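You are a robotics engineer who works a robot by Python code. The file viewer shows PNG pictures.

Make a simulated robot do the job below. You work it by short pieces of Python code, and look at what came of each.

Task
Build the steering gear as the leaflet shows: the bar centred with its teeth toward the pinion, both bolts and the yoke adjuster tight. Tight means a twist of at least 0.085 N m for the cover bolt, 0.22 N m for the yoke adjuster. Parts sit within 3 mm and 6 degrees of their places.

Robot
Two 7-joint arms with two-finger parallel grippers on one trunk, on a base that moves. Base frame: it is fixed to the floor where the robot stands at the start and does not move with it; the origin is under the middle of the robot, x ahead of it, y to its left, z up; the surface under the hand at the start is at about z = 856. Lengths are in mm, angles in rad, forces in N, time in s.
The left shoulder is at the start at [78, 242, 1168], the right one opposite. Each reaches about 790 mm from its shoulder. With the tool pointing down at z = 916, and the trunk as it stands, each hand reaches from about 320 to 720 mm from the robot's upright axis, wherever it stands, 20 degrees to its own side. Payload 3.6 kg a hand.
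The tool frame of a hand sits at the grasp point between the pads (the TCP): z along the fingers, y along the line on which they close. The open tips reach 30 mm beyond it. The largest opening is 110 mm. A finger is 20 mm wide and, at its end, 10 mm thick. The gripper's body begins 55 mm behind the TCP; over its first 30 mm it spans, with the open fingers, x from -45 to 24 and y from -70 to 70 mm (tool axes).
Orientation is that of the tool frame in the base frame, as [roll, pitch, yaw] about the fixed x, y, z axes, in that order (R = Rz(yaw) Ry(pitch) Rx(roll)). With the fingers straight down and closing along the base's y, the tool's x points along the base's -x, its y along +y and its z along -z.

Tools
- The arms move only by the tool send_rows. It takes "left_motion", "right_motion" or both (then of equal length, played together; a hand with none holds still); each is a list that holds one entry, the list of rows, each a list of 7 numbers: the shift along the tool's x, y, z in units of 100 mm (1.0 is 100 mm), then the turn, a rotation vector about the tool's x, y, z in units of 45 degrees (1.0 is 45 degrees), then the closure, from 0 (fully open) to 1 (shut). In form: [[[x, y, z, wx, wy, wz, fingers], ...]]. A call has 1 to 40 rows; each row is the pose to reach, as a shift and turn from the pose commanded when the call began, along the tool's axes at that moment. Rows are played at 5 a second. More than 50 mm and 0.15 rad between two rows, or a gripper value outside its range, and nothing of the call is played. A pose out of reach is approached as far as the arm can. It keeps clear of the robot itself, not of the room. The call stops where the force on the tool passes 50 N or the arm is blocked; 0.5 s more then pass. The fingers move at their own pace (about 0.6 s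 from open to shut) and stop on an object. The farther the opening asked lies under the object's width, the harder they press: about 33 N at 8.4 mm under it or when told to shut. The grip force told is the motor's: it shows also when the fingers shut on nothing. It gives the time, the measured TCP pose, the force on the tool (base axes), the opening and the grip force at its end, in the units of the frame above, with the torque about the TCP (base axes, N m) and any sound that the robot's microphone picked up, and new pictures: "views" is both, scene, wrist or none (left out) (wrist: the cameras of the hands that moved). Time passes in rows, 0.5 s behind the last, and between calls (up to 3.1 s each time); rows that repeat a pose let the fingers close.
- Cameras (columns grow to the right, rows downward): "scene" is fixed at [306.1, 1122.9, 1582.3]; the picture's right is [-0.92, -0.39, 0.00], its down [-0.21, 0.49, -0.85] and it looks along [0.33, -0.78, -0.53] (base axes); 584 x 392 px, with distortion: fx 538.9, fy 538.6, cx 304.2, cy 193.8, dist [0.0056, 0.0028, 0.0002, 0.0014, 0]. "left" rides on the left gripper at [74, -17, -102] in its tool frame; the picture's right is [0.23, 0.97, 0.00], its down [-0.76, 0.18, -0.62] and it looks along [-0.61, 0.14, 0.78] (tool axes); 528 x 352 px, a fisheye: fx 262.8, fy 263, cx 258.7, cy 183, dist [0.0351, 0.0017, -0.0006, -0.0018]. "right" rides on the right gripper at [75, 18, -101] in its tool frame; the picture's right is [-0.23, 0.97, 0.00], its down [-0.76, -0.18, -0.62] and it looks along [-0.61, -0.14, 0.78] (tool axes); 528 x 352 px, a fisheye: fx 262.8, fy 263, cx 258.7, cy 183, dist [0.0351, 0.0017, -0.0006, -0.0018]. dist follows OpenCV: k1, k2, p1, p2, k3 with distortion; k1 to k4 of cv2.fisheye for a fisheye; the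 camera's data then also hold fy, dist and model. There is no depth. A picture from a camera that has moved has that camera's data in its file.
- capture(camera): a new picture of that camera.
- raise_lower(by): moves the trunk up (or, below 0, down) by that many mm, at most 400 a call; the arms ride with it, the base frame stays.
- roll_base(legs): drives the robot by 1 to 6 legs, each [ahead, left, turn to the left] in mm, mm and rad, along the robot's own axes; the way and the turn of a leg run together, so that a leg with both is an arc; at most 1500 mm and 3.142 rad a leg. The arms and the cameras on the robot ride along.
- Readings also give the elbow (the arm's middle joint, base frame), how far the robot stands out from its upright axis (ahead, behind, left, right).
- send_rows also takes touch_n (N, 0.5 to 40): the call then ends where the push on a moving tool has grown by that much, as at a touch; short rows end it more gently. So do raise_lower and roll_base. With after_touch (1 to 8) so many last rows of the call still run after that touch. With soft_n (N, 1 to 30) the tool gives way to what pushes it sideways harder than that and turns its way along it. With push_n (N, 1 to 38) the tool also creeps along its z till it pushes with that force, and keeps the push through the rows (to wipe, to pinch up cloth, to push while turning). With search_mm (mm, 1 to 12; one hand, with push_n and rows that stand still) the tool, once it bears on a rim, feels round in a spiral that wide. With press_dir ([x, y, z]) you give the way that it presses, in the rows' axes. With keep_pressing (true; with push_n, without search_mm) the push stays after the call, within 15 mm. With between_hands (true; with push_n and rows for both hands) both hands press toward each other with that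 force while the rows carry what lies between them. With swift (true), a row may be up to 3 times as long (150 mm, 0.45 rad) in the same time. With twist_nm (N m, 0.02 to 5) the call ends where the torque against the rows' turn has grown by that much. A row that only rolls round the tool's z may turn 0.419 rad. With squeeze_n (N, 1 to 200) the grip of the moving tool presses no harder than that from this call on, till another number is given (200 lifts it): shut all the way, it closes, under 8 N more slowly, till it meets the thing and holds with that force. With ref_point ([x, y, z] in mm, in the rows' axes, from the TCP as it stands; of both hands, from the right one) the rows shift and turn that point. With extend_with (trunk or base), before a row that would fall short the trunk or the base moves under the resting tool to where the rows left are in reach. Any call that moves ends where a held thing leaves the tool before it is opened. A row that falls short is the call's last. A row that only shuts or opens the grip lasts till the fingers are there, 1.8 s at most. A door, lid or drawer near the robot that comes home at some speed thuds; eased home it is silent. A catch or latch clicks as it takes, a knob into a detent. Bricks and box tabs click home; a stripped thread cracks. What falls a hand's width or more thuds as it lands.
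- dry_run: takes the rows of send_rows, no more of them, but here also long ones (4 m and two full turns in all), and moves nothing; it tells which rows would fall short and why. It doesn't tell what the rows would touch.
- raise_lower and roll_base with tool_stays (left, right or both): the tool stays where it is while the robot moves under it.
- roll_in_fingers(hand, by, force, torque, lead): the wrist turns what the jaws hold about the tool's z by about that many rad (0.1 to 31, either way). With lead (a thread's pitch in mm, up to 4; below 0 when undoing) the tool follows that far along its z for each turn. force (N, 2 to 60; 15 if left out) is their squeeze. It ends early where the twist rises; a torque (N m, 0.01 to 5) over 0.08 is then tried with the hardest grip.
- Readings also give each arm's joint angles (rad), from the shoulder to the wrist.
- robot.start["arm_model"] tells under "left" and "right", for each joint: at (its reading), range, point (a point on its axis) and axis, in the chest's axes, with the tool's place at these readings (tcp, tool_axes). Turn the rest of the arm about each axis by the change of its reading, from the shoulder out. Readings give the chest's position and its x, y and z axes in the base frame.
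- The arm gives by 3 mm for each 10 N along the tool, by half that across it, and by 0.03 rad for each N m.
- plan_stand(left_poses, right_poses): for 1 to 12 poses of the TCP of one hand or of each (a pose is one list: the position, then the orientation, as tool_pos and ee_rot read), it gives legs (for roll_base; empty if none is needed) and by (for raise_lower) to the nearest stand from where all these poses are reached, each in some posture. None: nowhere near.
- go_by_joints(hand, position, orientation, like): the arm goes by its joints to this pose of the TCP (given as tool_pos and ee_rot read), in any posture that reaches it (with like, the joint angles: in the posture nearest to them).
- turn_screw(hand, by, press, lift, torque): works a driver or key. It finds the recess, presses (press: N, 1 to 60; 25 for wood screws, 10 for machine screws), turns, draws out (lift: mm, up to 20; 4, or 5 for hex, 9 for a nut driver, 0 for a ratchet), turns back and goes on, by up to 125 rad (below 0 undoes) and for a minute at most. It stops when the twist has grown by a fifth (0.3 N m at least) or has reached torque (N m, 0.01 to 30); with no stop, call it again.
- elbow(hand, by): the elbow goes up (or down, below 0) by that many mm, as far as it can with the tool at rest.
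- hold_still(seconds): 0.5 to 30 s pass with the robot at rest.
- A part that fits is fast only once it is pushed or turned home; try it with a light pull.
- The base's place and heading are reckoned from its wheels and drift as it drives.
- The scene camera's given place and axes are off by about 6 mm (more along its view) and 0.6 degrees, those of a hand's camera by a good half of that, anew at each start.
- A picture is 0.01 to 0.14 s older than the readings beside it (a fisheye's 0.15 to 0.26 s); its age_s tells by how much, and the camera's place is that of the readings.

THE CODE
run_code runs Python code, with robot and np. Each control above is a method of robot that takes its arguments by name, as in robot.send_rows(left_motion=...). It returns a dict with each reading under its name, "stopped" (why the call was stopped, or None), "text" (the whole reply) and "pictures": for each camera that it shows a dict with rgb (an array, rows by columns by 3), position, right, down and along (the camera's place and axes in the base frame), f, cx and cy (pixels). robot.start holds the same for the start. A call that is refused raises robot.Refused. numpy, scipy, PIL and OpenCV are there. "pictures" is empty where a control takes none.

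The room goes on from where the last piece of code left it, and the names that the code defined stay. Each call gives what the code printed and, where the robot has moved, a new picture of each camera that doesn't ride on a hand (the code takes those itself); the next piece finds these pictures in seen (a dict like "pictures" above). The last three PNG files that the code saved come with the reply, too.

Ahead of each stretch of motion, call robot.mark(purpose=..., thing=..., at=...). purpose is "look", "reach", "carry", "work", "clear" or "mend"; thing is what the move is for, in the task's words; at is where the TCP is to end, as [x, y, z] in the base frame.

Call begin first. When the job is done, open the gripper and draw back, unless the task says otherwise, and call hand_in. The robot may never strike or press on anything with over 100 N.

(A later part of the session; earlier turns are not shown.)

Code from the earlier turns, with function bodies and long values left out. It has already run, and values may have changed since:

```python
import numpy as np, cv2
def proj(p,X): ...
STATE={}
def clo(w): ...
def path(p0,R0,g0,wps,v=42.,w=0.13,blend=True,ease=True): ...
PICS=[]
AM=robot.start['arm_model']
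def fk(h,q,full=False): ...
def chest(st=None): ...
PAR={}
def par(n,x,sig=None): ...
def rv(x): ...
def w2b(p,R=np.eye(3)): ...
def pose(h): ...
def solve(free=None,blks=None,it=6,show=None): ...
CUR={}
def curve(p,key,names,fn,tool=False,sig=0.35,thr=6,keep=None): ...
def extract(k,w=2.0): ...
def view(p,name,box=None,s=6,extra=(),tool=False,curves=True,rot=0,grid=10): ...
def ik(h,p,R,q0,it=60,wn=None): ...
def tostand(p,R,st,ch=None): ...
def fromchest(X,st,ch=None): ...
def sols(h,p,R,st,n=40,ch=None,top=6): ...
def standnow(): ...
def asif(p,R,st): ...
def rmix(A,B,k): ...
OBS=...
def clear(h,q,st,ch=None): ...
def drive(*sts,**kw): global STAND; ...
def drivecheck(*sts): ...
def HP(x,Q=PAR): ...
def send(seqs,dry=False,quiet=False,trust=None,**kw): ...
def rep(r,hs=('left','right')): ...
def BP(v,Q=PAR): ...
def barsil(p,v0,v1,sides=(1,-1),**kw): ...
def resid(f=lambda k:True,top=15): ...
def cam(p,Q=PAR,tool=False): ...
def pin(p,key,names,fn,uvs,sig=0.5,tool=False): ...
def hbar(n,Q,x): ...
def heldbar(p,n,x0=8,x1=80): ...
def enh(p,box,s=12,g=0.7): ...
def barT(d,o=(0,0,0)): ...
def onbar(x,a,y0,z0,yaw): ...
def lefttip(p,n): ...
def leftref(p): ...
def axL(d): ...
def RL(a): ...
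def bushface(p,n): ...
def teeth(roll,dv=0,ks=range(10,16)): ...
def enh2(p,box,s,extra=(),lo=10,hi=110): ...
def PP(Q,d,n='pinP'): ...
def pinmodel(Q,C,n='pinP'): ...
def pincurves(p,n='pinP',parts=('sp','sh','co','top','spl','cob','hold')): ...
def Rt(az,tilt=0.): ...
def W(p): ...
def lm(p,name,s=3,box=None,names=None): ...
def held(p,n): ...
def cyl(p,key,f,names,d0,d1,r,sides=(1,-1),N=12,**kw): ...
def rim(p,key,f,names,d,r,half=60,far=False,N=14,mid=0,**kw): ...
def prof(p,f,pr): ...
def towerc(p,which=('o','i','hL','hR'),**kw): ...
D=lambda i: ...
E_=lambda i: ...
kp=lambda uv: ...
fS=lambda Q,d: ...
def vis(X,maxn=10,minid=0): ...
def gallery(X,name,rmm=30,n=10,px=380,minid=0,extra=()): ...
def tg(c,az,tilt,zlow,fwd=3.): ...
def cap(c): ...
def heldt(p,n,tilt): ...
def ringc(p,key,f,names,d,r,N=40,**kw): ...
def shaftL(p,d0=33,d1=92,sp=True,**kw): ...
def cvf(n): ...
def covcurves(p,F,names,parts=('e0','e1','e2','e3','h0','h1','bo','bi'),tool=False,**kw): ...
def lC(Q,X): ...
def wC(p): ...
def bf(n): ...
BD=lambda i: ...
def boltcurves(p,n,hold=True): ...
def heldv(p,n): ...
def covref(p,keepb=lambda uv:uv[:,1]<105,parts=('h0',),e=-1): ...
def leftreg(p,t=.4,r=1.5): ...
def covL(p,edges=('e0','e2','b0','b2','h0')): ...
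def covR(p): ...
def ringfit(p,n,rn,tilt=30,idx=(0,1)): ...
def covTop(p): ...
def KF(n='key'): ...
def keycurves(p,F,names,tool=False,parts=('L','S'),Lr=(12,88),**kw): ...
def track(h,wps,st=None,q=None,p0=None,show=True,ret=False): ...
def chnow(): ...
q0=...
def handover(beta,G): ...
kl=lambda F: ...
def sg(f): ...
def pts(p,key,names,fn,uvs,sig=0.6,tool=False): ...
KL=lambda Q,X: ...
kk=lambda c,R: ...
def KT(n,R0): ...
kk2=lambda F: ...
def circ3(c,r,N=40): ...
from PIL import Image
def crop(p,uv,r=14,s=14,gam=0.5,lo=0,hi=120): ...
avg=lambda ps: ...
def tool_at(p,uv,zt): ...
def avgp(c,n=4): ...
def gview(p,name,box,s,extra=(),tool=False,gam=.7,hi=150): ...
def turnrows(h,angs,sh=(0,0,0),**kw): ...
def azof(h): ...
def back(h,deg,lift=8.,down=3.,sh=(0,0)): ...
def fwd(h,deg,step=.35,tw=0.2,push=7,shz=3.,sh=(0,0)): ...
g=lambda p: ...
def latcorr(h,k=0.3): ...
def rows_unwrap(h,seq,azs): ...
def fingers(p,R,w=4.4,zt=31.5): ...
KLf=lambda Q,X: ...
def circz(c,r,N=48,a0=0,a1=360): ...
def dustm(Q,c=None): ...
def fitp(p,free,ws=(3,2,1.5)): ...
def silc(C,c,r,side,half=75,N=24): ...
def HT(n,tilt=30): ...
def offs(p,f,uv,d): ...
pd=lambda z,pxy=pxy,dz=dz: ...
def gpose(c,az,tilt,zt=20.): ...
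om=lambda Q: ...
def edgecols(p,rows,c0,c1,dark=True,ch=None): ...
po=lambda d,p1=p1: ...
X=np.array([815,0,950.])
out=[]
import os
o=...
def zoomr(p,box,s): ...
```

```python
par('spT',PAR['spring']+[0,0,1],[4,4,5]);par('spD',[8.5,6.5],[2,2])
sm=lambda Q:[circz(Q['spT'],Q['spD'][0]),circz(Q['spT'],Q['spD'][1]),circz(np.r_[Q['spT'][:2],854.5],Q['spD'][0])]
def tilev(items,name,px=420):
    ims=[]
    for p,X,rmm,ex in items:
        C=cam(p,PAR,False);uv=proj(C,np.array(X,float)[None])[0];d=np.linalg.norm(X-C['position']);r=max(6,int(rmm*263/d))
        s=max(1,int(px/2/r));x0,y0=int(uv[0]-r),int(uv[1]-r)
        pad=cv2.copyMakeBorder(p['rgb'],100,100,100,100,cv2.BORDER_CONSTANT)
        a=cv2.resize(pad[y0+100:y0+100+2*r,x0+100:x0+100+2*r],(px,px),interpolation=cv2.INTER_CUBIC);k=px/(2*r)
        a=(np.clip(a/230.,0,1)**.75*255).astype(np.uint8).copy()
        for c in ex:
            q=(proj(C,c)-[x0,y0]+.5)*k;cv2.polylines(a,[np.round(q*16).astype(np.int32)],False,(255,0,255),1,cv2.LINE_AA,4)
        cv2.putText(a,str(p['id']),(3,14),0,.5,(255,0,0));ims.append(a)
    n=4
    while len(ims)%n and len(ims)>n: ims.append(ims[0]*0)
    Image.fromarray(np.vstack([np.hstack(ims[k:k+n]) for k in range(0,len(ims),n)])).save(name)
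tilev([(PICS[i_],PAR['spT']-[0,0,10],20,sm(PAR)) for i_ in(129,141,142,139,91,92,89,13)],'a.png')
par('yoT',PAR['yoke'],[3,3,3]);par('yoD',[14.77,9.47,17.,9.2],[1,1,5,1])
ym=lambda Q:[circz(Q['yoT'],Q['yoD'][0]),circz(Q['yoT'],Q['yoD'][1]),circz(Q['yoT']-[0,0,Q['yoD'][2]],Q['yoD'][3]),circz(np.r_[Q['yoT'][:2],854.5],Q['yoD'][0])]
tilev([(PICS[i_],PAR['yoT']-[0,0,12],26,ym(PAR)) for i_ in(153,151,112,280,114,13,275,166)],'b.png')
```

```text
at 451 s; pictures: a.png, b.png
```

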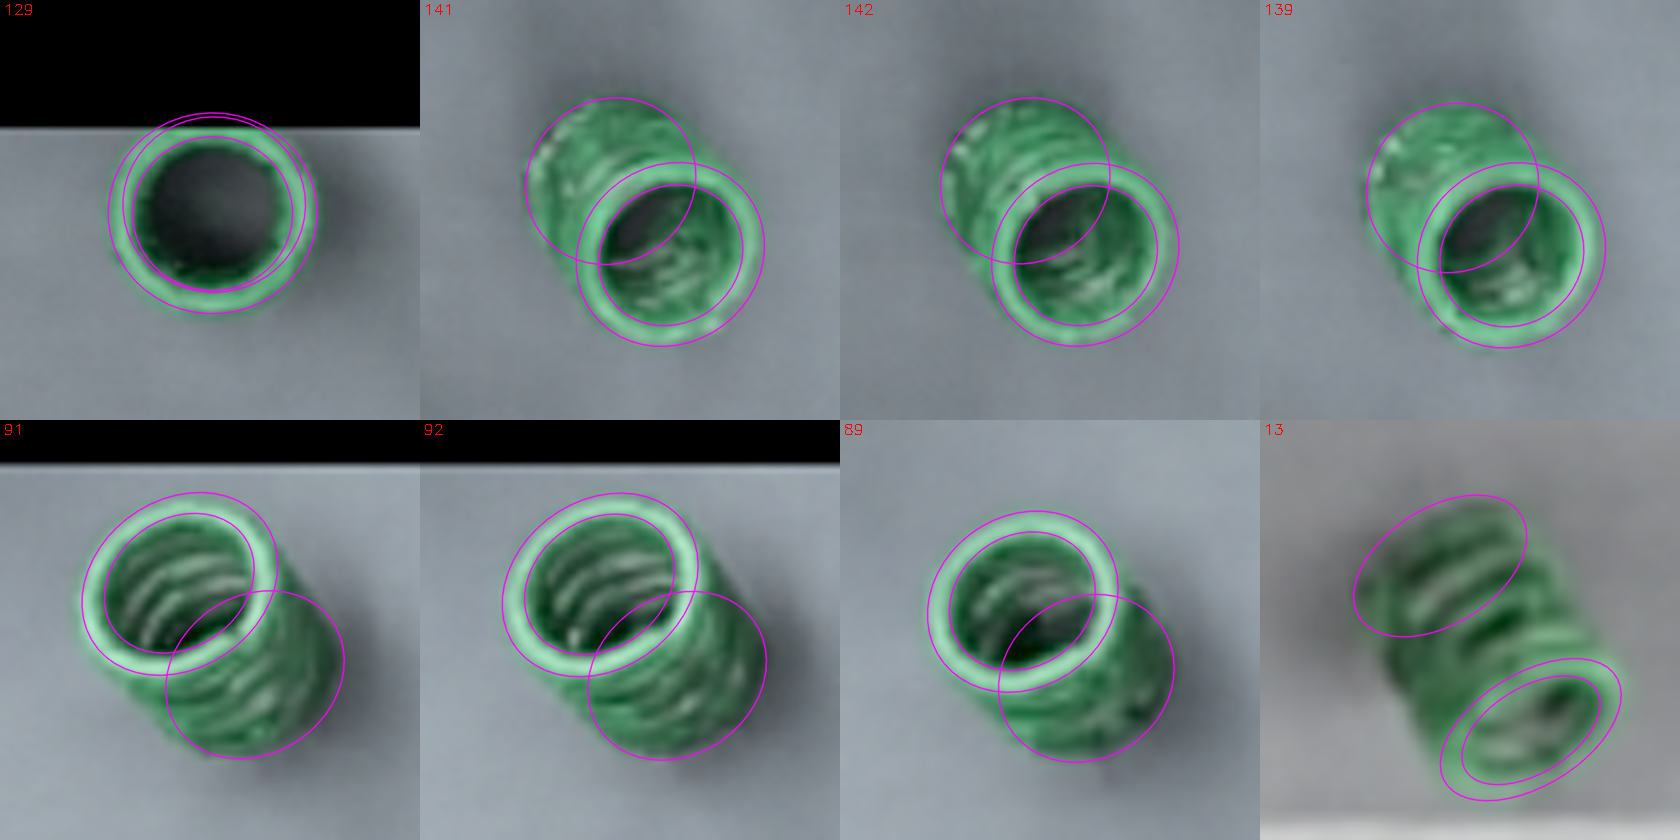

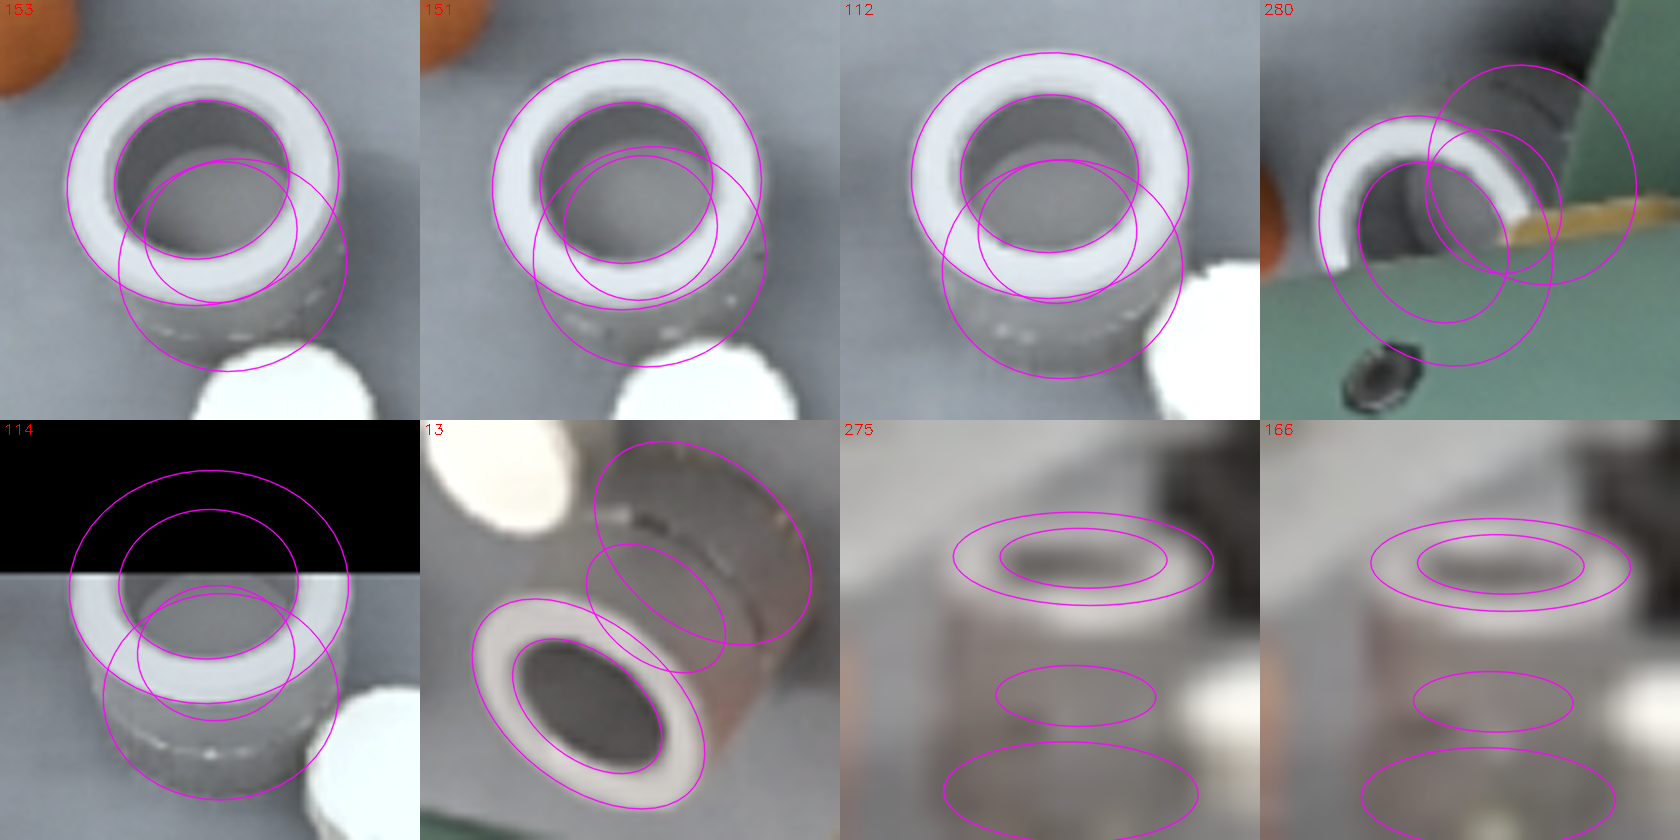

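```python
PAR['yoD'][2]=13.5
ids=(153,151,112,114)
for i_ in ids:
    p=PICS[i_]
    curve(p,'y_far',['yoT','yoD'],lambda Q,C:silc(C,Q['yoT']-[0,0,.5],Q['yoD'][0],'far',80))
    curve(p,'y_in',['yoT','yoD'],lambda Q,C:silc(C,Q['yoT']-[0,0,.8],Q['yoD'][1],'far',60))
    curve(p,'y_in2',['yoT','yoD'],lambda Q,C:silc(C,Q['yoT']-[0,0,.8],Q['yoD'][1],'near',50))
    curve(p,'y_fl',['yoT','yoD'],lambda Q,C:silc(C,Q['yoT']-[0,0,Q['yoD'][2]],Q['yoD'][1],'far',50),thr=3)
    curve(p,'y_b',['yoT','yoD'],lambda Q,C:silc(C,np.r_[Q['yoT'][:2],855],Q['yoD'][0],'near',50),thr=3)
p=PICS[13]
curve(p,'y_far',['yoT','yoD'],lambda Q,C:silc(C,Q['yoT']-[0,0,.3],Q['yoD'][0],'far',80))
for w in(2.5,2,1.5):
    for k in [k for k in CUR if k[1].startswith('y_')]: extract(k,w)
    solve(['yoT','yoD'])
print(PAR['yoT'],PAR['yoD'])
PAR['yoD'][3]=PAR['yoD'][1]
tilev([(PICS[i_],PAR['yoT']-[0,0,12],26,ym(PAR)) for i_ in(153,151,112,280)],'b.png',480)
print(PAR['Hd'],PAR['rport'],HP([-50.6,0,0]))
gallery(HP([-50.6,0,0]),'a.png',35,10)
```

```text
[674.05 -95.12 883.59] [14.75  9.65 14.29  9.2 ]
[ 18.93  46.34 -95.44 294.46 -50.56 -41.83  14.63  74.95 238.93  30.14] [21.83 15.21] [401.16 522.89 945.42]
at 451 s; pictures: b.png, a.png
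```

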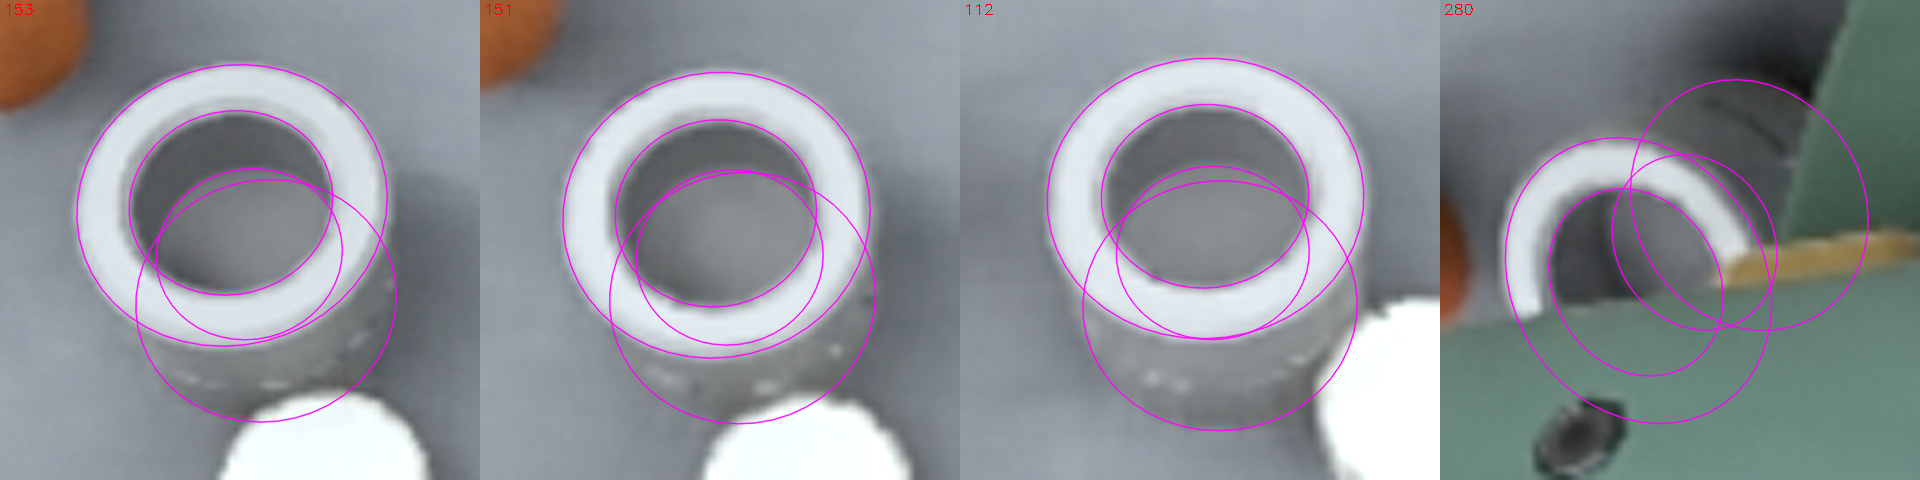

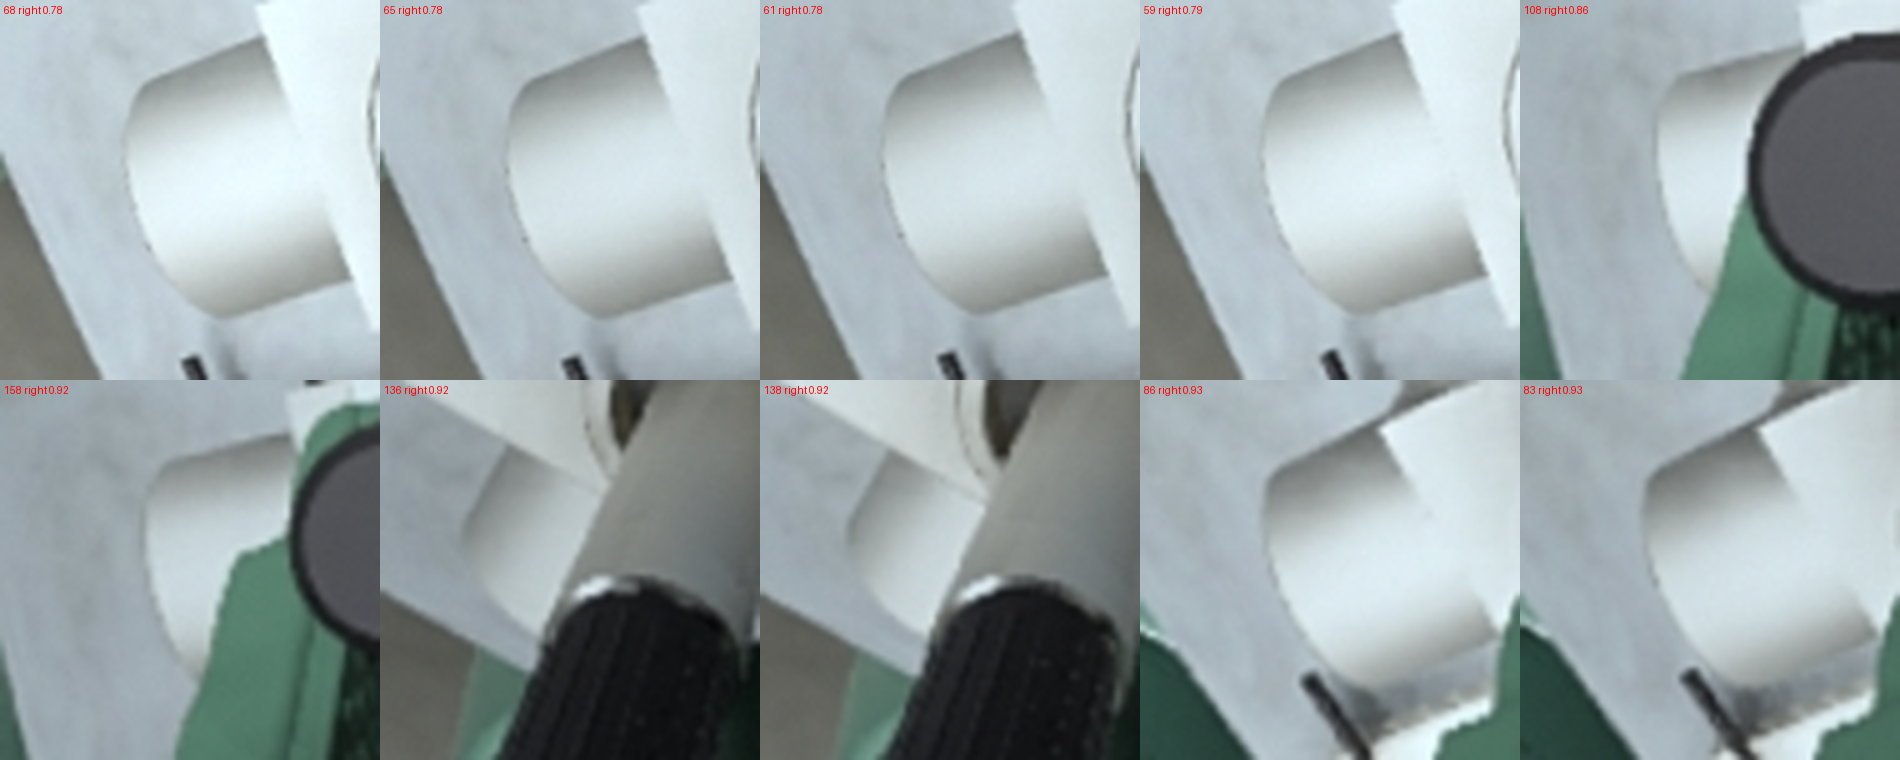

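```python
pr,Rr=pose('right');cY=PAR['yoT'].copy()
gpY,gRY=gpose(cY,10,0,24.5)
wr=[(pr+[0,0,26],Rr,clo(40)),(pr+[30,-80,26],Rr,clo(46)),(np.array([610,150,1040.]),rmix(Rr,gRY,.6),clo(48)),(gpY+[0,0,38],gRY,clo(48))]
sr=[(pr,Rr,clo(29)),(pr+[0,0,2],Rr,clo(36))]+path(pr+[0,0,2],Rr,clo(36),wr,44,.13);sr+=[sr[-1]]
send({'right':sr+[(gpY,gRY,clo(44))]},dry=True)
PORT=HP([-50.6,0,0]);azH=np.degrees(PAR['H'][3]*1e-3);RH=Rt(azH,90);print(azH,RH)
hovP=PORT-RH@[0,0,24.5+29+8]
w2=[(gpY,gRY,1.),(gpY+[0,0,60],gRY,1.),(np.array([520,180,1040.]),Rt(25,35),1.),(np.array([370,400,1010.]),Rt(20,70),1.),(hovP+[-12,-10,12],Rt(azH+2,87),1.),(hovP,RH,1.),(hovP+RH@[0,0,45],RH,1.)]
print(track('right',wr+w2))
s2=path(*sr[-1],w2,48,.14);print(len(sr),len(s2))
send({'right':sr[::2]+s2[::2]+[s2[-1]]},dry=True)
print(sols('right',hovP,RH,standnow(),ch=chnow()))
```

```text
every row is in reach
0.7544005418582141 [[ 0.    0.01  1.  ]
 [ 0.   -1.    0.01]
 [ 1.    0.   -0.  ]]
[ 469.  523. 1137.] margin (0.77, 6, 0.0) q [ 2.17  0.45 -1.68  1.45 -1.91  2.1   0.17] elbow [ 454.  238. 1280.] (85, 'palm', 'pinion')
[ 499.  443. 1137.] margin (0.74, 6, 0.0) q [ 2.22  0.7  -1.72  1.63 -1.92  2.12  0.08] elbow [ 462.  160. 1276.] (86, 'palm', 'pinion')
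[ 610.  150. 1040.] margin (0.55, 5, 0.0) q [ 1.9   1.46 -1.53  1.68 -2.31  2.21 -0.34] elbow [ 399.  -40. 1172.] (94, 'palm', 'pinion')
[674. -95. 946.] margin (0.54, 5, 0.0) q [ 1.11  1.5  -0.96  0.85 -2.19  1.86 -0.82] elbow [ 388.  -51. 1147.] (132, 'palm', 'bench')
[674. -95. 908.] margin (0.77, 5, 0.0) q [ 1.13  1.48 -1.12  0.82 -2.02  1.7  -0.76] elbow [ 391.  -47. 1140.] (94, 'palm', 'bench')
[674. -95. 968.] margin (0.63, 5, 0.0) q [ 1.41  1.51 -1.21  0.85 -2.23  1.93 -0.85] elbow [ 388.  -52. 1156.] (124, 'palm', 'bench')
[ 520.  180. 1040.] margin (0.05, 4, 0.0) q [ 1.18  1.99 -1.    2.46 -2.16  1.16  0.55] elbow [ 274. -113. 1231.] (160, 'palm', 'bench')
[ 370.  400. 1010.] margin (0.0, 2, 0.625) q [-1.    2.57  0.77  2.51 -2.86  2.65  2.29] elbow [ 471.  198. 1249.] (48, 'palm', 'bar')
[328. 512. 957.] margin (0.0, 1, 1.136) q [-1.15  2.57  0.77  2.2  -2.82  2.86  2.42] elbow [ 480.  204. 1208.] (24, 'wrist', 'bar')
[340. 522. 945.] margin (0.0, 1, 1.186) q [-1.15  2.57  0.72  2.13 -2.82  2.86  2.41] elbow [ 480.  203. 1207.] (7, 'wrist', 'bar')
[385. 523. 945.] margin (0.0, 1, 1.157) q [-1.15  2.57  0.69  2.1  -2.86  2.86  2.27] elbow [ 480.  203. 1206.] (-3, 'wrist', 'bar')
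[-1.15  2.57  0.69  2.1  -2.86  2.86  2.27]
21 21
right hand would fall short: row 17, 18, 19, 20, 21, 22, 23 (row 17: joint 4 at its end (1 is at the shoulder); short by 52.0 mm and 0.122 rad; another posture of the arm reaches the last pose; with extend_with the robot looks for a place from which the rows are in reach)
   m 0.41 [ 0.48  0.   -1.23  1.85 -0.43 -2.46 -1.01] elbow [243. 257. 867.]
   m 0.38 [ 0.43 -0.02 -1.18  1.85 -0.57 -2.33 -1.11] elbow [226. 253. 862.]
   m 0.32 [ 0.52  0.02 -1.26  1.85  0.77  2.54  0.17] elbow [253. 260. 871.]
   m 0.28 [ 0.54  0.02 -1.28  1.85 -0.29 -2.58 -0.9 ] elbow [258. 261. 872.]
   m 0.26 [ 0.2  -0.14 -0.98  1.85  0.9   1.9   0.54] elbow [153. 244. 856.]
   m 0.01 [-0.1  -0.39 -0.74  1.85 -1.54 -1.38 -1.51] elbow [ 48. 255. 884.]
[(np.float64(0.40501250336025274), array([ 0.48,  0.  , -1.23,  1.85, -0.43, -2.46, -1.01]), array([243.36, 257.14, 867.14])), (np.float64(0.38281908451219265), array([ 0.43, -0.02, -1.18,  1.85, -0.57, -2.33, -1.11]), array([226.17, 253.09, 862.35])), (np.float64(0.3234192834071723), array([ 0.52,  0.02, -1.26,  1.85,  0.77,  2.54,  0.17]), array([253.22, 259.83, 870.51])), (np.float64(0.28145831765184504), array([ 0.54,  0.02, -1.28,  1.85, -0.29, -2.58, -0.9 ]), array([257.79, 261.26, 872.27])), (np.float64(0.26120338681143523), array([ 0.2 , -0.14, -0.98,  1.85,  0.9 ,  1.9 ,  0.54]), array([152.98, 244.31, 855.77])), (np.float64(0.01148905109099091), array([-0.1 , -0.39, -0.74,  1.85, -1.54, -1.38, -1.51]), array([ 48.45, 255.47, 884.05])), (np.float64(0.004348739196516238), array([ 0.63,  0.04, -1.36,  1.85,  0.03, -2.86, -0.63]), array([280.47, 269.13, 882.61])), (np.float64(0.0010565662287866928), array([ 0.63,  0.04, -1.36,  1.85,  0.03, -2.86, -0.63]), array([280.65, 269.2 , 882.71])), (np.float64(0.0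), array([ 0.63,  0.04, -1.36,  1.85,  0.58,  2.86, -0.08]), array([280.74, 269.21, 882.74])), (np.float64(0.0), array([ 0.63,  0.04, -1.36,  1.85,  0.58,  2.86, -0.08]), array([280.73, 269.21, 882.74])), (np.float64(0.0), array([ 0.63,  0.04, -1.36,  1.85,  0.58,  2.86, -0.08]), array([280.73, 269.21, 882.74])), (np.float64(0.0), array([-0.11, -0.4 , -0.73,  1.85,  0.82,  1.36,  0.86]), array([ 44.51, 256.42, 886.11])), (np.float64(0.0), array([-0.11, -0.4 , -0.73,  1.85,  0.82,  1.36,  0.86]), array([ 44.51, 256.42, 886.11])), (np.float64(0.0), array([-0.11, -0.4 , -0.73,  1.85,  0.82,  1.36,  0.86]), array([ 44.51, 256.42, 886.11]))]
at 451 s; pictures: scene
```

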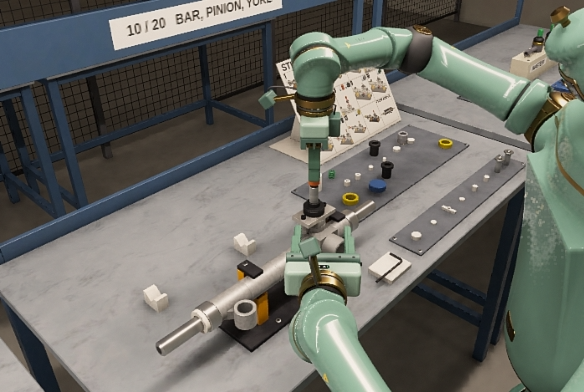

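```python
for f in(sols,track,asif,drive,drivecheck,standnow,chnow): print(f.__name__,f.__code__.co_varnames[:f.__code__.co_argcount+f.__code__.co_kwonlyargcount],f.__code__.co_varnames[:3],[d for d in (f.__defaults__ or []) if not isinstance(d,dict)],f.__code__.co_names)
print(standnow(),chnow())
am=robot.start['arm_model']['right']
print(am.keys() if isinstance(am,dict) else type(am))
print(am)
def tobase(p,R):
    pb,Rb_=w2b(p,R);from scipy.spatial.transform import Rotation as Ro
    return [*map(float,pb),*map(float,Ro.from_matrix(Rb_).as_euler('xyz'))]
print(robot.plan_stand(right_poses=[tobase(hovP,RH),tobase(hovP+RH@[0,0,45],RH),tobase(gpY,gRY)])['text'])
print(robot.plan_stand(left_poses=[tobase(hovP,RH),tobase(hovP+RH@[0,0,45],RH),tobase(gpY,gRY)])['text'])
```

```text
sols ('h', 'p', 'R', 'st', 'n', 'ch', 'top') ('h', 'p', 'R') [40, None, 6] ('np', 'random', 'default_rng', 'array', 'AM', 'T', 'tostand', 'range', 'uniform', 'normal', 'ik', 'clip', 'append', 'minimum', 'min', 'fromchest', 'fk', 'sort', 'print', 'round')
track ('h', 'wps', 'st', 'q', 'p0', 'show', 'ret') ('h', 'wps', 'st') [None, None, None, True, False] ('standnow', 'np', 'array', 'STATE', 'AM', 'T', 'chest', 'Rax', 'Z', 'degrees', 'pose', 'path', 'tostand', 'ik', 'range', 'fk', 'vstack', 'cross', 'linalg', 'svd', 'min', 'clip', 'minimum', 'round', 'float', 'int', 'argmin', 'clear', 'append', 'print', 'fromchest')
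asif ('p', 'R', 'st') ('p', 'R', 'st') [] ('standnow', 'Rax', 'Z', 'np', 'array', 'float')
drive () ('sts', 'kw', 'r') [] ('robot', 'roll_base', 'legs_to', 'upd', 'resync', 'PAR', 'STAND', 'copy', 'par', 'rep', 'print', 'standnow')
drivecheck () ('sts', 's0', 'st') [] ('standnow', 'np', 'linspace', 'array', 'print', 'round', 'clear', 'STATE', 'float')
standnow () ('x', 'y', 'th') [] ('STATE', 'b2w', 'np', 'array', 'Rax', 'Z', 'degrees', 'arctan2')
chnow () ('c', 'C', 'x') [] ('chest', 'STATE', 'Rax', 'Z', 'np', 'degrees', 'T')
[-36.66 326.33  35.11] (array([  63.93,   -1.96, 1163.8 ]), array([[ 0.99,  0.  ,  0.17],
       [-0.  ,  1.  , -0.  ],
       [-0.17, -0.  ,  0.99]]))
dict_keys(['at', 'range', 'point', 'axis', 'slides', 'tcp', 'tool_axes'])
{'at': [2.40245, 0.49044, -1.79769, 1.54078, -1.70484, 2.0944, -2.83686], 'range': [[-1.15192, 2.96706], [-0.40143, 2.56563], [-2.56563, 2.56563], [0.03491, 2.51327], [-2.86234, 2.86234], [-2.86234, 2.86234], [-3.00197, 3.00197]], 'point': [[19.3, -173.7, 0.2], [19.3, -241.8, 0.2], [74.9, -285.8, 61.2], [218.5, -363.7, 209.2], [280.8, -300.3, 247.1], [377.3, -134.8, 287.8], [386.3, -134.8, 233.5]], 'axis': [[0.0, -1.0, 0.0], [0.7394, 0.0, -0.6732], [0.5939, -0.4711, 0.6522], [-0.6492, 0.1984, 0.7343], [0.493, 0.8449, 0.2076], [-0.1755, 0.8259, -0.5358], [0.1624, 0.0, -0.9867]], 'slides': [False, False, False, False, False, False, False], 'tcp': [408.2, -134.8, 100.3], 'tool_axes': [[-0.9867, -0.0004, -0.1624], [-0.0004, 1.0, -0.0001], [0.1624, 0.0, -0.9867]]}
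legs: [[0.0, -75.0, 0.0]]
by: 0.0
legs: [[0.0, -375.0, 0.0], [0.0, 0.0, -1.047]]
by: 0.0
at 451 s; pictures: scene
```

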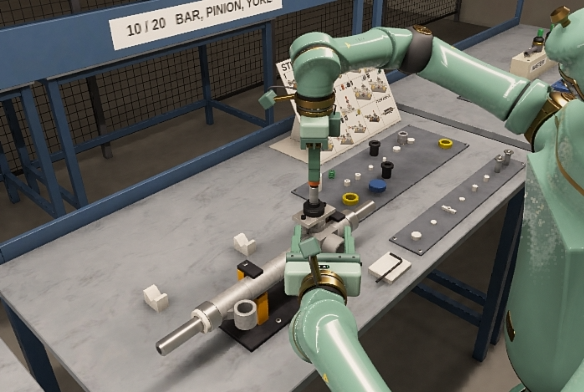

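```python
import io,contextlib,time
def qsol(h,p,R,st,n=14,ch=None):
    with contextlib.redirect_stdout(io.StringIO()): return sols(h,p,R,st,n,ch or chnow(),0)
def best(h,p,R,st,cond=lambda q,e:True,n=14,ch=None):
    s=[x for x in qsol(h,p,R,st,n,ch) if cond(x[1],x[2])]
    return s[0] if s else (0.,None,None)
t0=time.time()
okel=lambda q,e:(e[2]>960 or e[0]<190)
for st in [(-37,v,th) for v in(-100,0,100) for th in(-45,-25,-5)]:
    a=best('left',gpY,Rt(-20,0),st);a2=best('left',*gpose(cY,-20,15,24.5),st);b=best('left',hovP,RH,st,okel);c=best('left',hovP+[45,0,0],RH,st,okel)
    print('L',st,'yoke %.2f %.2f'%(a[0],a2[0]),'port %.2f %.2f'%(b[0],c[0]),b[1],None if b[2] is None else b[2].round())
    if time.time()-t0>100: break
```

```text
L (-37, -100, -45) yoke 0.79 0.84 port 0.45 0.48 [-0.7   0.19  1.91  1.   -1.25  1.5  -2.03] [ 85. 239. 974.]
L (-37, -100, -25) yoke 0.77 0.79 port 0.63 0.67 [-0.52  0.27  1.57  1.45 -1.27  1.2  -1.77] [ 18. 262. 935.]
L (-37, -100, -5) yoke 0.00 0.36 port 0.72 0.77 [ 0.49  1.84 -1.64  1.64 -1.08 -1.55  0.64] [  74.  440. 1213.]
L (-37, 0, -45) yoke 0.76 0.81 port 0.25 0.36 [-0.72 -0.15  1.68  1.58 -0.97  1.11 -1.88] [  4. 270. 966.]
L (-37, 0, -25) yoke 0.00 0.67 port 0.39 0.47 [-0.43 -0.01  1.53  1.88 -1.42  1.1  -1.58] [ -8. 281. 902.]
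L (-37, 0, -5) yoke 0.00 0.00 port 0.49 0.55 [ 0.58  1.88 -1.68  2.02 -1.01 -1.52  0.27] [  64.  539. 1221.]
L (-37, 100, -45) yoke 0.77 0.82 port 0.00 0.09 [-1.15 -0.3   1.07  1.98 -2.81 -0.73  1.03] [ -63.  370. 1071.]
L (-37, 100, -25) yoke 0.00 0.00 port 0.30 0.32 [ 0.31  1.83 -2.03  2.22  0.76  2.56  1.82] [ 252.  570. 1212.]
L (-37, 100, -5) yoke 0.00 0.00 port 0.21 0.27 [ 0.66  1.79 -1.73  2.3  -0.88 -1.57 -0.1 ] [  71.  643. 1195.]
at 451 s; pictures: none, as the robot has not moved
```

```python
t0=time.time()
for st in [(-37,v,th) for v in(250,150,50) for th in(35,50,65,80)]:
    a=best('right',gpY,Rt(10,0),st,n=10);b=best('right',hovP,RH,st,lambda q,e:e[2]>1000);c=best('right',hovP+[45,0,0],RH,st,lambda q,e:e[2]>1000);d=best('right',hovP,RH,st,lambda q,e:e[2]<1000,n=10)
    print('R',st,'yoke %.2f'%a[0],'port up %.2f %.2f'%(b[0],c[0]),b[1],None if b[2] is None else b[2].round(),'| low %.2f'%d[0],None if d[2] is None else d[2].round())
    if time.time()-t0>150: break
```

```text
R (-37, 250, 35) yoke 0.81 port up 0.00 0.00 None None | low 0.01 [127. 238. 884.]
R (-37, 250, 50) yoke 0.68 port up 0.00 0.00 [ 1.95 -0.39 -2.54  1.77  2.63 -2.86  1.16] [ 280.  459. 1197.] | low 0.01 [ 99. 243. 878.]
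R (-37, 250, 65) yoke 0.48 port up 0.00 0.00 None None | low 0.01 [ 88. 245. 877.]
R (-37, 250, 80) yoke 0.35 port up 0.00 0.00 None None | low 0.09 [107. 243. 871.]
R (-37, 150, 35) yoke 0.81 port up 0.00 0.01 None None | low 0.00 None
R (-37, 150, 50) yoke 0.71 port up 0.00 0.07 None None | low 0.01 [175. 234. 904.]
R (-37, 150, 65) yoke 0.44 port up 0.00 0.00 None None | low 0.01 [130. 238. 883.]
R (-37, 150, 80) yoke 0.24 port up 0.00 0.00 None None | low 0.04 [110. 243. 871.]
R (-37, 50, 35) yoke 0.80 port up 0.00 0.00 None None | low 0.00 None
R (-37, 50, 50) yoke 0.86 port up 0.00 0.00 None None | low 0.00 None
R (-37, 50, 65) yoke 0.49 port up 0.06 0.06 [ 1.71 -0.21 -2.42  1.07  2.19 -2.8   0.52] [ 269.  330. 1129.] | low 0.01 [175. 232. 932.]
R (-37, 50, 80) yoke 0.48 port up 0.00 0.00 None None | low 0.01 [123. 235. 900.]
at 451 s; pictures: none, as the robot has not moved
```

```python
for st in [(-37,-100,-25),(-37,-60,-30)]:
    gR=Rt(0,0)
    s=qsol('left',gpY+[0,0,40],gR,st,30)
    print(st)
    seen_=[]
    for m,q,e in s:
        if m>.3 and all(np.abs(q-q2).max()>.8 for q2 in seen_): seen_.append(q);print('  pick %.2f'%m,q,e.round())
    s=qsol('left',hovP,RH,st,40);seen_=[]
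    for m,q,e in s:
        if m>.2 and all(np.abs(q-q2).max()>.6 for q2 in seen_): seen_.append(q);print('  port %.2f'%m,q,e.round())
print(robot.start['arm_model']['left']['range'],STATE['left_joint angles'])
```

```text
(-37, -100, -25)
  pick 0.74 [ 1.72  0.56 -1.62  0.92 -2.12  1.83  0.22] [ 453.   91. 1154.]
  pick 0.55 [ 1.83  0.54 -1.88  0.92  2.31 -1.69 -1.84] [ 452.   87. 1178.]
  pick 0.39 [ 1.32  0.36 -0.53  0.92  1.64 -2.47 -1.57] [ 435.   51. 1062.]
  port 0.63 [-0.52  0.27  1.57  1.45 -1.27  1.2  -1.77] [ 18. 262. 935.]
  port 0.59 [-0.24  0.31  1.82  1.45  2.28 -1.54  2.29] [ 81. 242. 898.]
  port 0.49 [ 0.06  0.42  2.08  1.45 -2.31  1.97 -1.92] [163. 236. 889.]
  port 0.35 [ 0.22  0.51  2.21  1.45  2.09 -2.25  2.64] [209. 240. 899.]
  port 0.24 [ 0.36  1.7  -2.33  1.45  1.03  2.59  2.56] [ 251.  375. 1175.]
(-37, -60, -30)
  pick 0.73 [ 1.72  0.62 -1.62  0.98 -2.13  1.83  0.3 ] [ 468.  108. 1154.]
  pick 0.56 [ 1.84  0.6  -1.89  0.98  2.3  -1.68 -1.77] [ 468.  104. 1180.]
  pick 0.38 [ 1.3   0.43 -0.55  0.98  1.7  -2.49 -1.47] [ 449.   69. 1059.]
  port 0.58 [-0.24  0.18  1.92  1.57  2.28 -1.56  2.34] [ 85. 243. 888.]
  port 0.52 [-0.53  0.12  1.64  1.57 -1.28  1.19 -1.74] [ 16. 264. 928.]
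  port 0.37 [ 0.06  0.34  2.2   1.57 -2.33  2.04 -1.92] [176. 239. 878.]
  port 0.24 [ 0.19  0.44  2.32  1.57  2.17 -2.31  2.73] [220. 245. 888.]
[[-1.15192, 2.96706], [-0.40143, 2.56563], [-2.56563, 2.56563], [0.03491, 2.51327], [-2.86234, 2.86234], [-2.86234, 2.86234], [-3.00197, 3.00197]] [1.016, 0.763, -0.984, 1.88, 2.602, -0.637, 2.021]
at 451 s; pictures: none, as the robot has not moved
```

```python
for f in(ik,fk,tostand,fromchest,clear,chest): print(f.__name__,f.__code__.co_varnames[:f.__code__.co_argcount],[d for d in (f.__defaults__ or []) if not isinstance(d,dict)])
st=(-37,-100,-15)
s=qsol('left',gpY+[0,0,40],Rt(0,0),st,30);q0=s[0][1]
o=track('left',[(np.array([500,300,1040.]),Rt(20,40),1.),(hovP,RH,1.)],st=st,q=q0,p0=(gpY+[0,0,40],Rt(0,0)),show=True,ret=True)
print(type(o),len(o),o[0] if not isinstance(o[0],np.ndarray) else o[0].shape)
print(fk('left',q0))
```

```text
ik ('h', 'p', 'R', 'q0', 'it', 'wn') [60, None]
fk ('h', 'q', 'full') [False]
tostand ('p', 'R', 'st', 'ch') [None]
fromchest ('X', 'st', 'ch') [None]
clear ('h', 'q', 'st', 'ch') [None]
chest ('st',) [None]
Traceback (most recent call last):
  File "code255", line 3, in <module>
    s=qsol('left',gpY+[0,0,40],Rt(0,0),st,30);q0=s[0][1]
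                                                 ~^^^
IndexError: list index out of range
at 451 s; pictures: none, as the robot has not moved
```

```python
st=standnow();ch=chnow();q=np.array(STATE['left_joint angles'])
o=fk('left',q);print(len(o),[np.shape(x) for x in o])
o2=fk('left',q,True);print(len(o2),[np.shape(x) for x in o2])
p,R=pose('left');pc,Rc=tostand(p,R,st,ch);print(pc,o[0])
o3=ik('left',pc,Rc,q);print(o3)
print(fromchest(o[0],st,ch),p)
print(clear('left',q,st,ch))
print(o2[2] if len(o2)>2 else None, o2[3] if len(o2)>3 else None)
print(AM['left'].keys() if isinstance(AM['left'],dict) else type(AM['left']))
print(OBS.keys() if isinstance(OBS,dict) else OBS)
```

```text
2 [(3,), (3, 3)]
4 [(3,), (3, 3), (7, 3), (7, 3)]
[440.07  38.9  -30.54] [438.76  39.35 -33.37]
(array([ 1.02,  0.76, -0.99,  1.88,  2.6 , -0.63,  2.03]), np.float64(3.420005092645321e-05))
[ 343.52  639.04 1057.2 ] [ 345.22  639.69 1059.77]
[(77, 'palm', 'eyes'), (105, 'wrist', 'eyes')]
[[  19.3   173.6     0.2 ]
 [  19.3   241.7     0.2 ]
 [  76.82  306.3   -35.41]
 [ 233.79  439.79 -113.59]
 [ 309.1   381.3   -97.28]
 [ 418.1   227.89  -43.28]
 [ 424.09  173.35  -40.47]] [[ 0.   -1.    0.  ]
 [ 0.53  0.    0.85]
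 [-0.61 -0.69  0.38]
 [-0.11 -0.4  -0.91]
 [-0.56  0.78 -0.28]
 [-0.56  0.48  0.68]
 [-0.11  0.99 -0.05]]
dict_keys(['at', 'range', 'point', 'axis', 'slides', 'tcp', 'tool_axes'])
dict_keys(['tower', 'tube', 'eyes', 'clampL', 'clampR', 'pinion', 'port', 'bar', 'leaflet'])
at 451 s; pictures: none, as the robot has not moved
```

```python
RNG={h:np.array(AM[h]['range']) for h in('left','right')}
def jac(h,q):
    p,R,P,A=fk(h,q,True);return p,R,np.vstack([np.cross(A,p-P).T/300,A.T]),P
from scipy.spatial.transform import Rotation as Ro
def follow(h,poses,q,st,ch,gain=.12):
    lo,hi=RNG[h].T;qs=[];worst=9;err=0;q=np.array(q,float)
    for p,R in poses:
        pc,Rc=tostand(p,R,st,ch)
        for it in range(5):
            p_,R_,J,P=jac(h,q);e=np.r_[(pc-p_)/300,Ro.from_matrix(Rc@R_.T).as_rotvec()]
            Jp=J.T@np.linalg.inv(J@J.T+1e-3*np.eye(6));g=(np.exp(-(q-lo)/.35)-np.exp(-(hi-q)/.35))
            q=np.clip(q+Jp@e+(np.eye(7)-Jp@J)@g*gain*(it<3),lo,hi)
        p_,R_,J,P=jac(h,q);e=np.linalg.norm(np.r_[(pc-p_)/300,Ro.from_matrix(Rc@R_.T).as_rotvec()])
        qs.append((q.copy(),fromchest(P[3],st,ch),np.minimum(q-lo,hi-q).min(),e))
    m=min(x[2] for x in qs);e=max(x[3] for x in qs);jump=max(np.abs(a[0]-b[0]).max() for a,b in zip(qs,qs[1:]))
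    return m,e,jump,qs
def interp(keys,n=10):
    o=[]
    for (p,R),(p2,R2) in zip(keys,keys[1:]): o+=[(p+(p2-p)*k/n,rmix(R,R2,k/n)) for k in range(n)]
    return o+[keys[-1]]
res=[];t0=time.time()
for st in [(-37,-100,-25),(-37,-150,-15),(-37,-200,-10),(-37,-60,-35)]:
    for az in(0,-90,90):
        top=gpY+[0,0,50];S=[];
        for m,q,e in qsol('left',top,Rt(az,0),st,16):
            if m>.2 and all(np.abs(q-q2).max()>1.2 for q2 in S): S.append(q)
        RP2=RH@rv([0,0,-1e3*np.radians(az)])
        for q in S:
            m,e,j,qs=follow('left',interp([(top,Rt(az,0)),(np.array([470,280,1040.]),rmix(Rt(az,0),RP2,.5)),(hovP,RP2),(hovP+[45,0,0],RP2)],8),q,st,ch)
            print(st,az,'m %.2f e %.3f j %.2f'%(m,e,j),qs[0][0].round(1),qs[-1][0].round(1),qs[-1][1].round())
print(time.time()-t0)
```

```text
(-37, -100, -25) 0 m 0.00 e 0.666 j 0.60 [ 1.7  0.6 -1.6  0.9 -2.1  1.8  0.2] [ 2.   2.6 -2.2  1.4  0.2  0.9 -2.5] [   6.  354. 1081.]
(-37, -100, -25) 0 m 0.00 e 0.647 j 0.61 [ 1.8  0.5 -1.9  0.9  2.3 -1.7 -1.8] [ 3.   2.6 -1.3  1.6  1.9 -1.7 -3. ] [139. 296. 931.]
(-37, -100, -25) 0 m 0.00 e 0.415 j 0.95 [ 1.3  0.4 -0.6  0.9  1.7 -2.5 -1.5] [ 0.7  0.8  2.4  1.4  2.1 -2.9 -3. ] [313. 263. 973.]
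(-37, -100, -25) -90 m 0.00 e 0.752 j 0.53 [ 1.8  0.6 -1.7  0.9 -2.   1.8 -1.3] [ 2.7  2.6 -1.6  1.6 -1.5  1.2 -3. ] [102. 314. 953.]
(-37, -100, -25) 90 m 0.00 e 0.110 j 0.41 [ 1.6  0.5 -1.2  0.9  2.  -2.1 -0.1] [ 1.6  2.3 -2.4  1.4  0.8  1.2 -1.5] [  59.  385. 1163.]
(-37, -100, -25) 90 m 0.00 e 0.664 j 0.68 [ 1.7  0.6 -1.6  0.9 -2.2  1.9  1.8] [ 1.9  2.5 -2.2  1.4  0.3  0.9 -1.1] [   7.  358. 1096.]
(-37, -150, -15) 0 m 0.00 e 0.103 j 0.53 [ 1.7  0.3 -1.7  0.6 -2.1  1.8  0. ] [ 2.4  2.5 -2.1  1.3 -0.5  0.9 -2. ] [   2.  313. 1007.]
(-37, -150, -15) 0 m 0.00 e 0.751 j 0.53 [ 1.5  0.2 -0.6  0.6  1.4 -2.3 -1.9] [ 0.9  0.8  2.2  1.3  1.6 -2.6 -3. ] [292. 252. 998.]
(-37, -150, -15) 0 m 0.00 e 0.809 j 0.53 [ 1.8  0.3 -1.8  0.6  2.4 -1.8 -2. ] [ 3.   2.6 -1.5  1.4  1.9 -1.5 -3. ] [ 75. 269. 930.]
(-37, -150, -15) -90 m 0.00 e 0.312 j 0.53 [ 1.8  0.3 -1.8  0.6 -2.   1.8 -1.6] [ 2.9  2.6 -1.8  1.3 -1.4  1.2 -3. ] [ 58. 273. 936.]
(-37, -150, -15) -90 m 0.00 e 1.128 j 0.53 [ 1.4  0.  -0.1  0.6  2.4  2.4 -2.2] [ 0.6  0.5  2.   1.6  2.9  2.1 -3. ] [248. 193. 915.]
(-37, -150, -15) -90 m 0.00 e 0.147 j 0.58 [ 1.7  0.3 -1.5  0.6  2.1 -1.9  2.8] [ 2.7  2.6 -1.9  1.3  2.6 -1.   0.3] [ 28. 284. 955.]
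(-37, -150, -15) 90 m 0.00 e 0.102 j 0.56 [ 1.7  0.3 -1.6  0.6 -2.2  1.9  1.6] [ 2.4  2.4 -2.1  1.3 -0.5  0.8 -0.5] [   1.  315. 1011.]
(-37, -150, -15) 90 m 0.18 e 0.000 j 0.53 [ 1.6  0.3 -1.3  0.6  1.9 -2.  -0.3] [ 1.7  2.1 -2.4  1.3  0.8  1.2 -1.3] [  50.  368. 1145.]
(-37, -150, -15) 90 m 0.00 e 0.000 j 0.53 [ 1.4 -0.1  0.3  0.6  2.   2.4  0.9] [ 2.4  1.3  2.1  1.3  1.4  2.1 -1.8] [ 229.  348. 1176.]
(-37, -200, -10) 0 m 0.15 e 0.000 j 0.64 [ 1.7  0.2 -1.5  0.4 -2.3  1.9 -0.2] [ 2.6  2.3 -2.2  1.  -0.6  1.  -2.1] [  29.  292. 1013.]
(-37, -200, -10) 0 m 0.00 e 1.071 j 0.64 [ 1.8  0.2 -1.8  0.4  2.4 -1.8 -2.2] [ 3.   2.6 -1.6  1.2  1.9 -1.4 -3. ] [ 40. 227. 929.]
(-37, -200, -10) 0 m 0.00 e 0.992 j 0.64 [ 1.6  0.1 -0.6  0.4  1.4 -2.1 -2.1] [ 0.7  0.7  1.9  1.   1.6 -2.1 -3. ] [221. 232. 971.]
(-37, -200, -10) -90 m 0.00 e 0.446 j 0.64 [ 1.8  0.2 -1.8  0.4 -2.   1.8 -1.7] [ 3.   2.4 -1.9  1.  -1.4  1.2 -3. ] [ 65. 258. 957.]
(-37, -200, -10) -90 m 0.09 e 0.000 j 0.64 [ 1.7  0.2 -1.4  0.4  2.1 -1.9  2.6] [ 2.9  2.4 -2.   1.   2.6 -1.1  0.3] [ 53. 268. 970.]
(-37, -200, -10) 90 m 0.14 e 0.000 j 0.64 [ 1.7  0.2 -1.6  0.4 -2.2  1.9  1.4] [ 2.6  2.3 -2.2  1.  -0.5  1.  -0.5] [  28.  293. 1015.]
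(-37, -200, -10) 90 m 0.26 e 0.000 j 0.64 [ 1.6  0.2 -1.2  0.4  1.8 -2.  -0.5] [ 0.7  1.7 -1.9  1.   1.1  1.6 -1.4] [ 131.  332. 1157.]
(-37, -200, -10) 90 m 0.00 e 0.006 j 0.64 [ 1.5 -0.1  0.4  0.4  2.   2.2  0.9] [ 2.3  1.4  2.4  1.   1.3  1.8 -1.5] [ 174.  323. 1157.]
(-37, -60, -35) 0 m 0.00 e 1.180 j 0.99 [ 1.7  0.8 -1.6  1.1 -2.1  1.9  0.4] [ 1.7  2.6 -2.4  1.5  0.7  1.2 -3. ] [  69.  386. 1157.]
(-37, -60, -35) 0 m 0.00 e 1.093 j 0.78 [ 1.9  0.8 -1.9  1.1  2.3 -1.7 -1.7] [ 3.   2.6 -0.9  1.7  1.9 -2.1 -3. ] [193. 301. 932.]
(-37, -60, -35) 0 m 0.00 e 0.707 j 0.67 [ 1.3  0.6 -0.6  1.1  1.9 -2.5 -1.3] [ 1.7  2.6 -2.4  1.5  0.7  1.2 -3. ] [  69.  386. 1157.]
(-37, -60, -35) -90 m 0.00 e 3.384 j 2.79 [ 1.8  0.8 -1.7  1.1 -2.   1.8 -1.2] [-0.4  0.2  1.8  1.5 -1.6  1.3 -3. ] [ 86. 254. 907.]
(-37, -60, -35) 90 m 0.00 e 0.610 j 0.68 [ 1.5  0.8 -1.2  1.1  2.  -2.1  0.1] [ 1.5  2.5 -2.5  1.5  0.8  1.4 -1.6] [  91.  392. 1184.]
(-37, -60, -35) 90 m 0.00 e 1.227 j 1.10 [ 1.7  0.8 -1.5  1.1 -2.2  1.9  1.9] [ 1.6  2.5 -2.5  1.5  0.8  1.4 -1.6] [  88.  391. 1182.]
3.4886887073516846
at 451 s; pictures: none, as the robot has not moved
```

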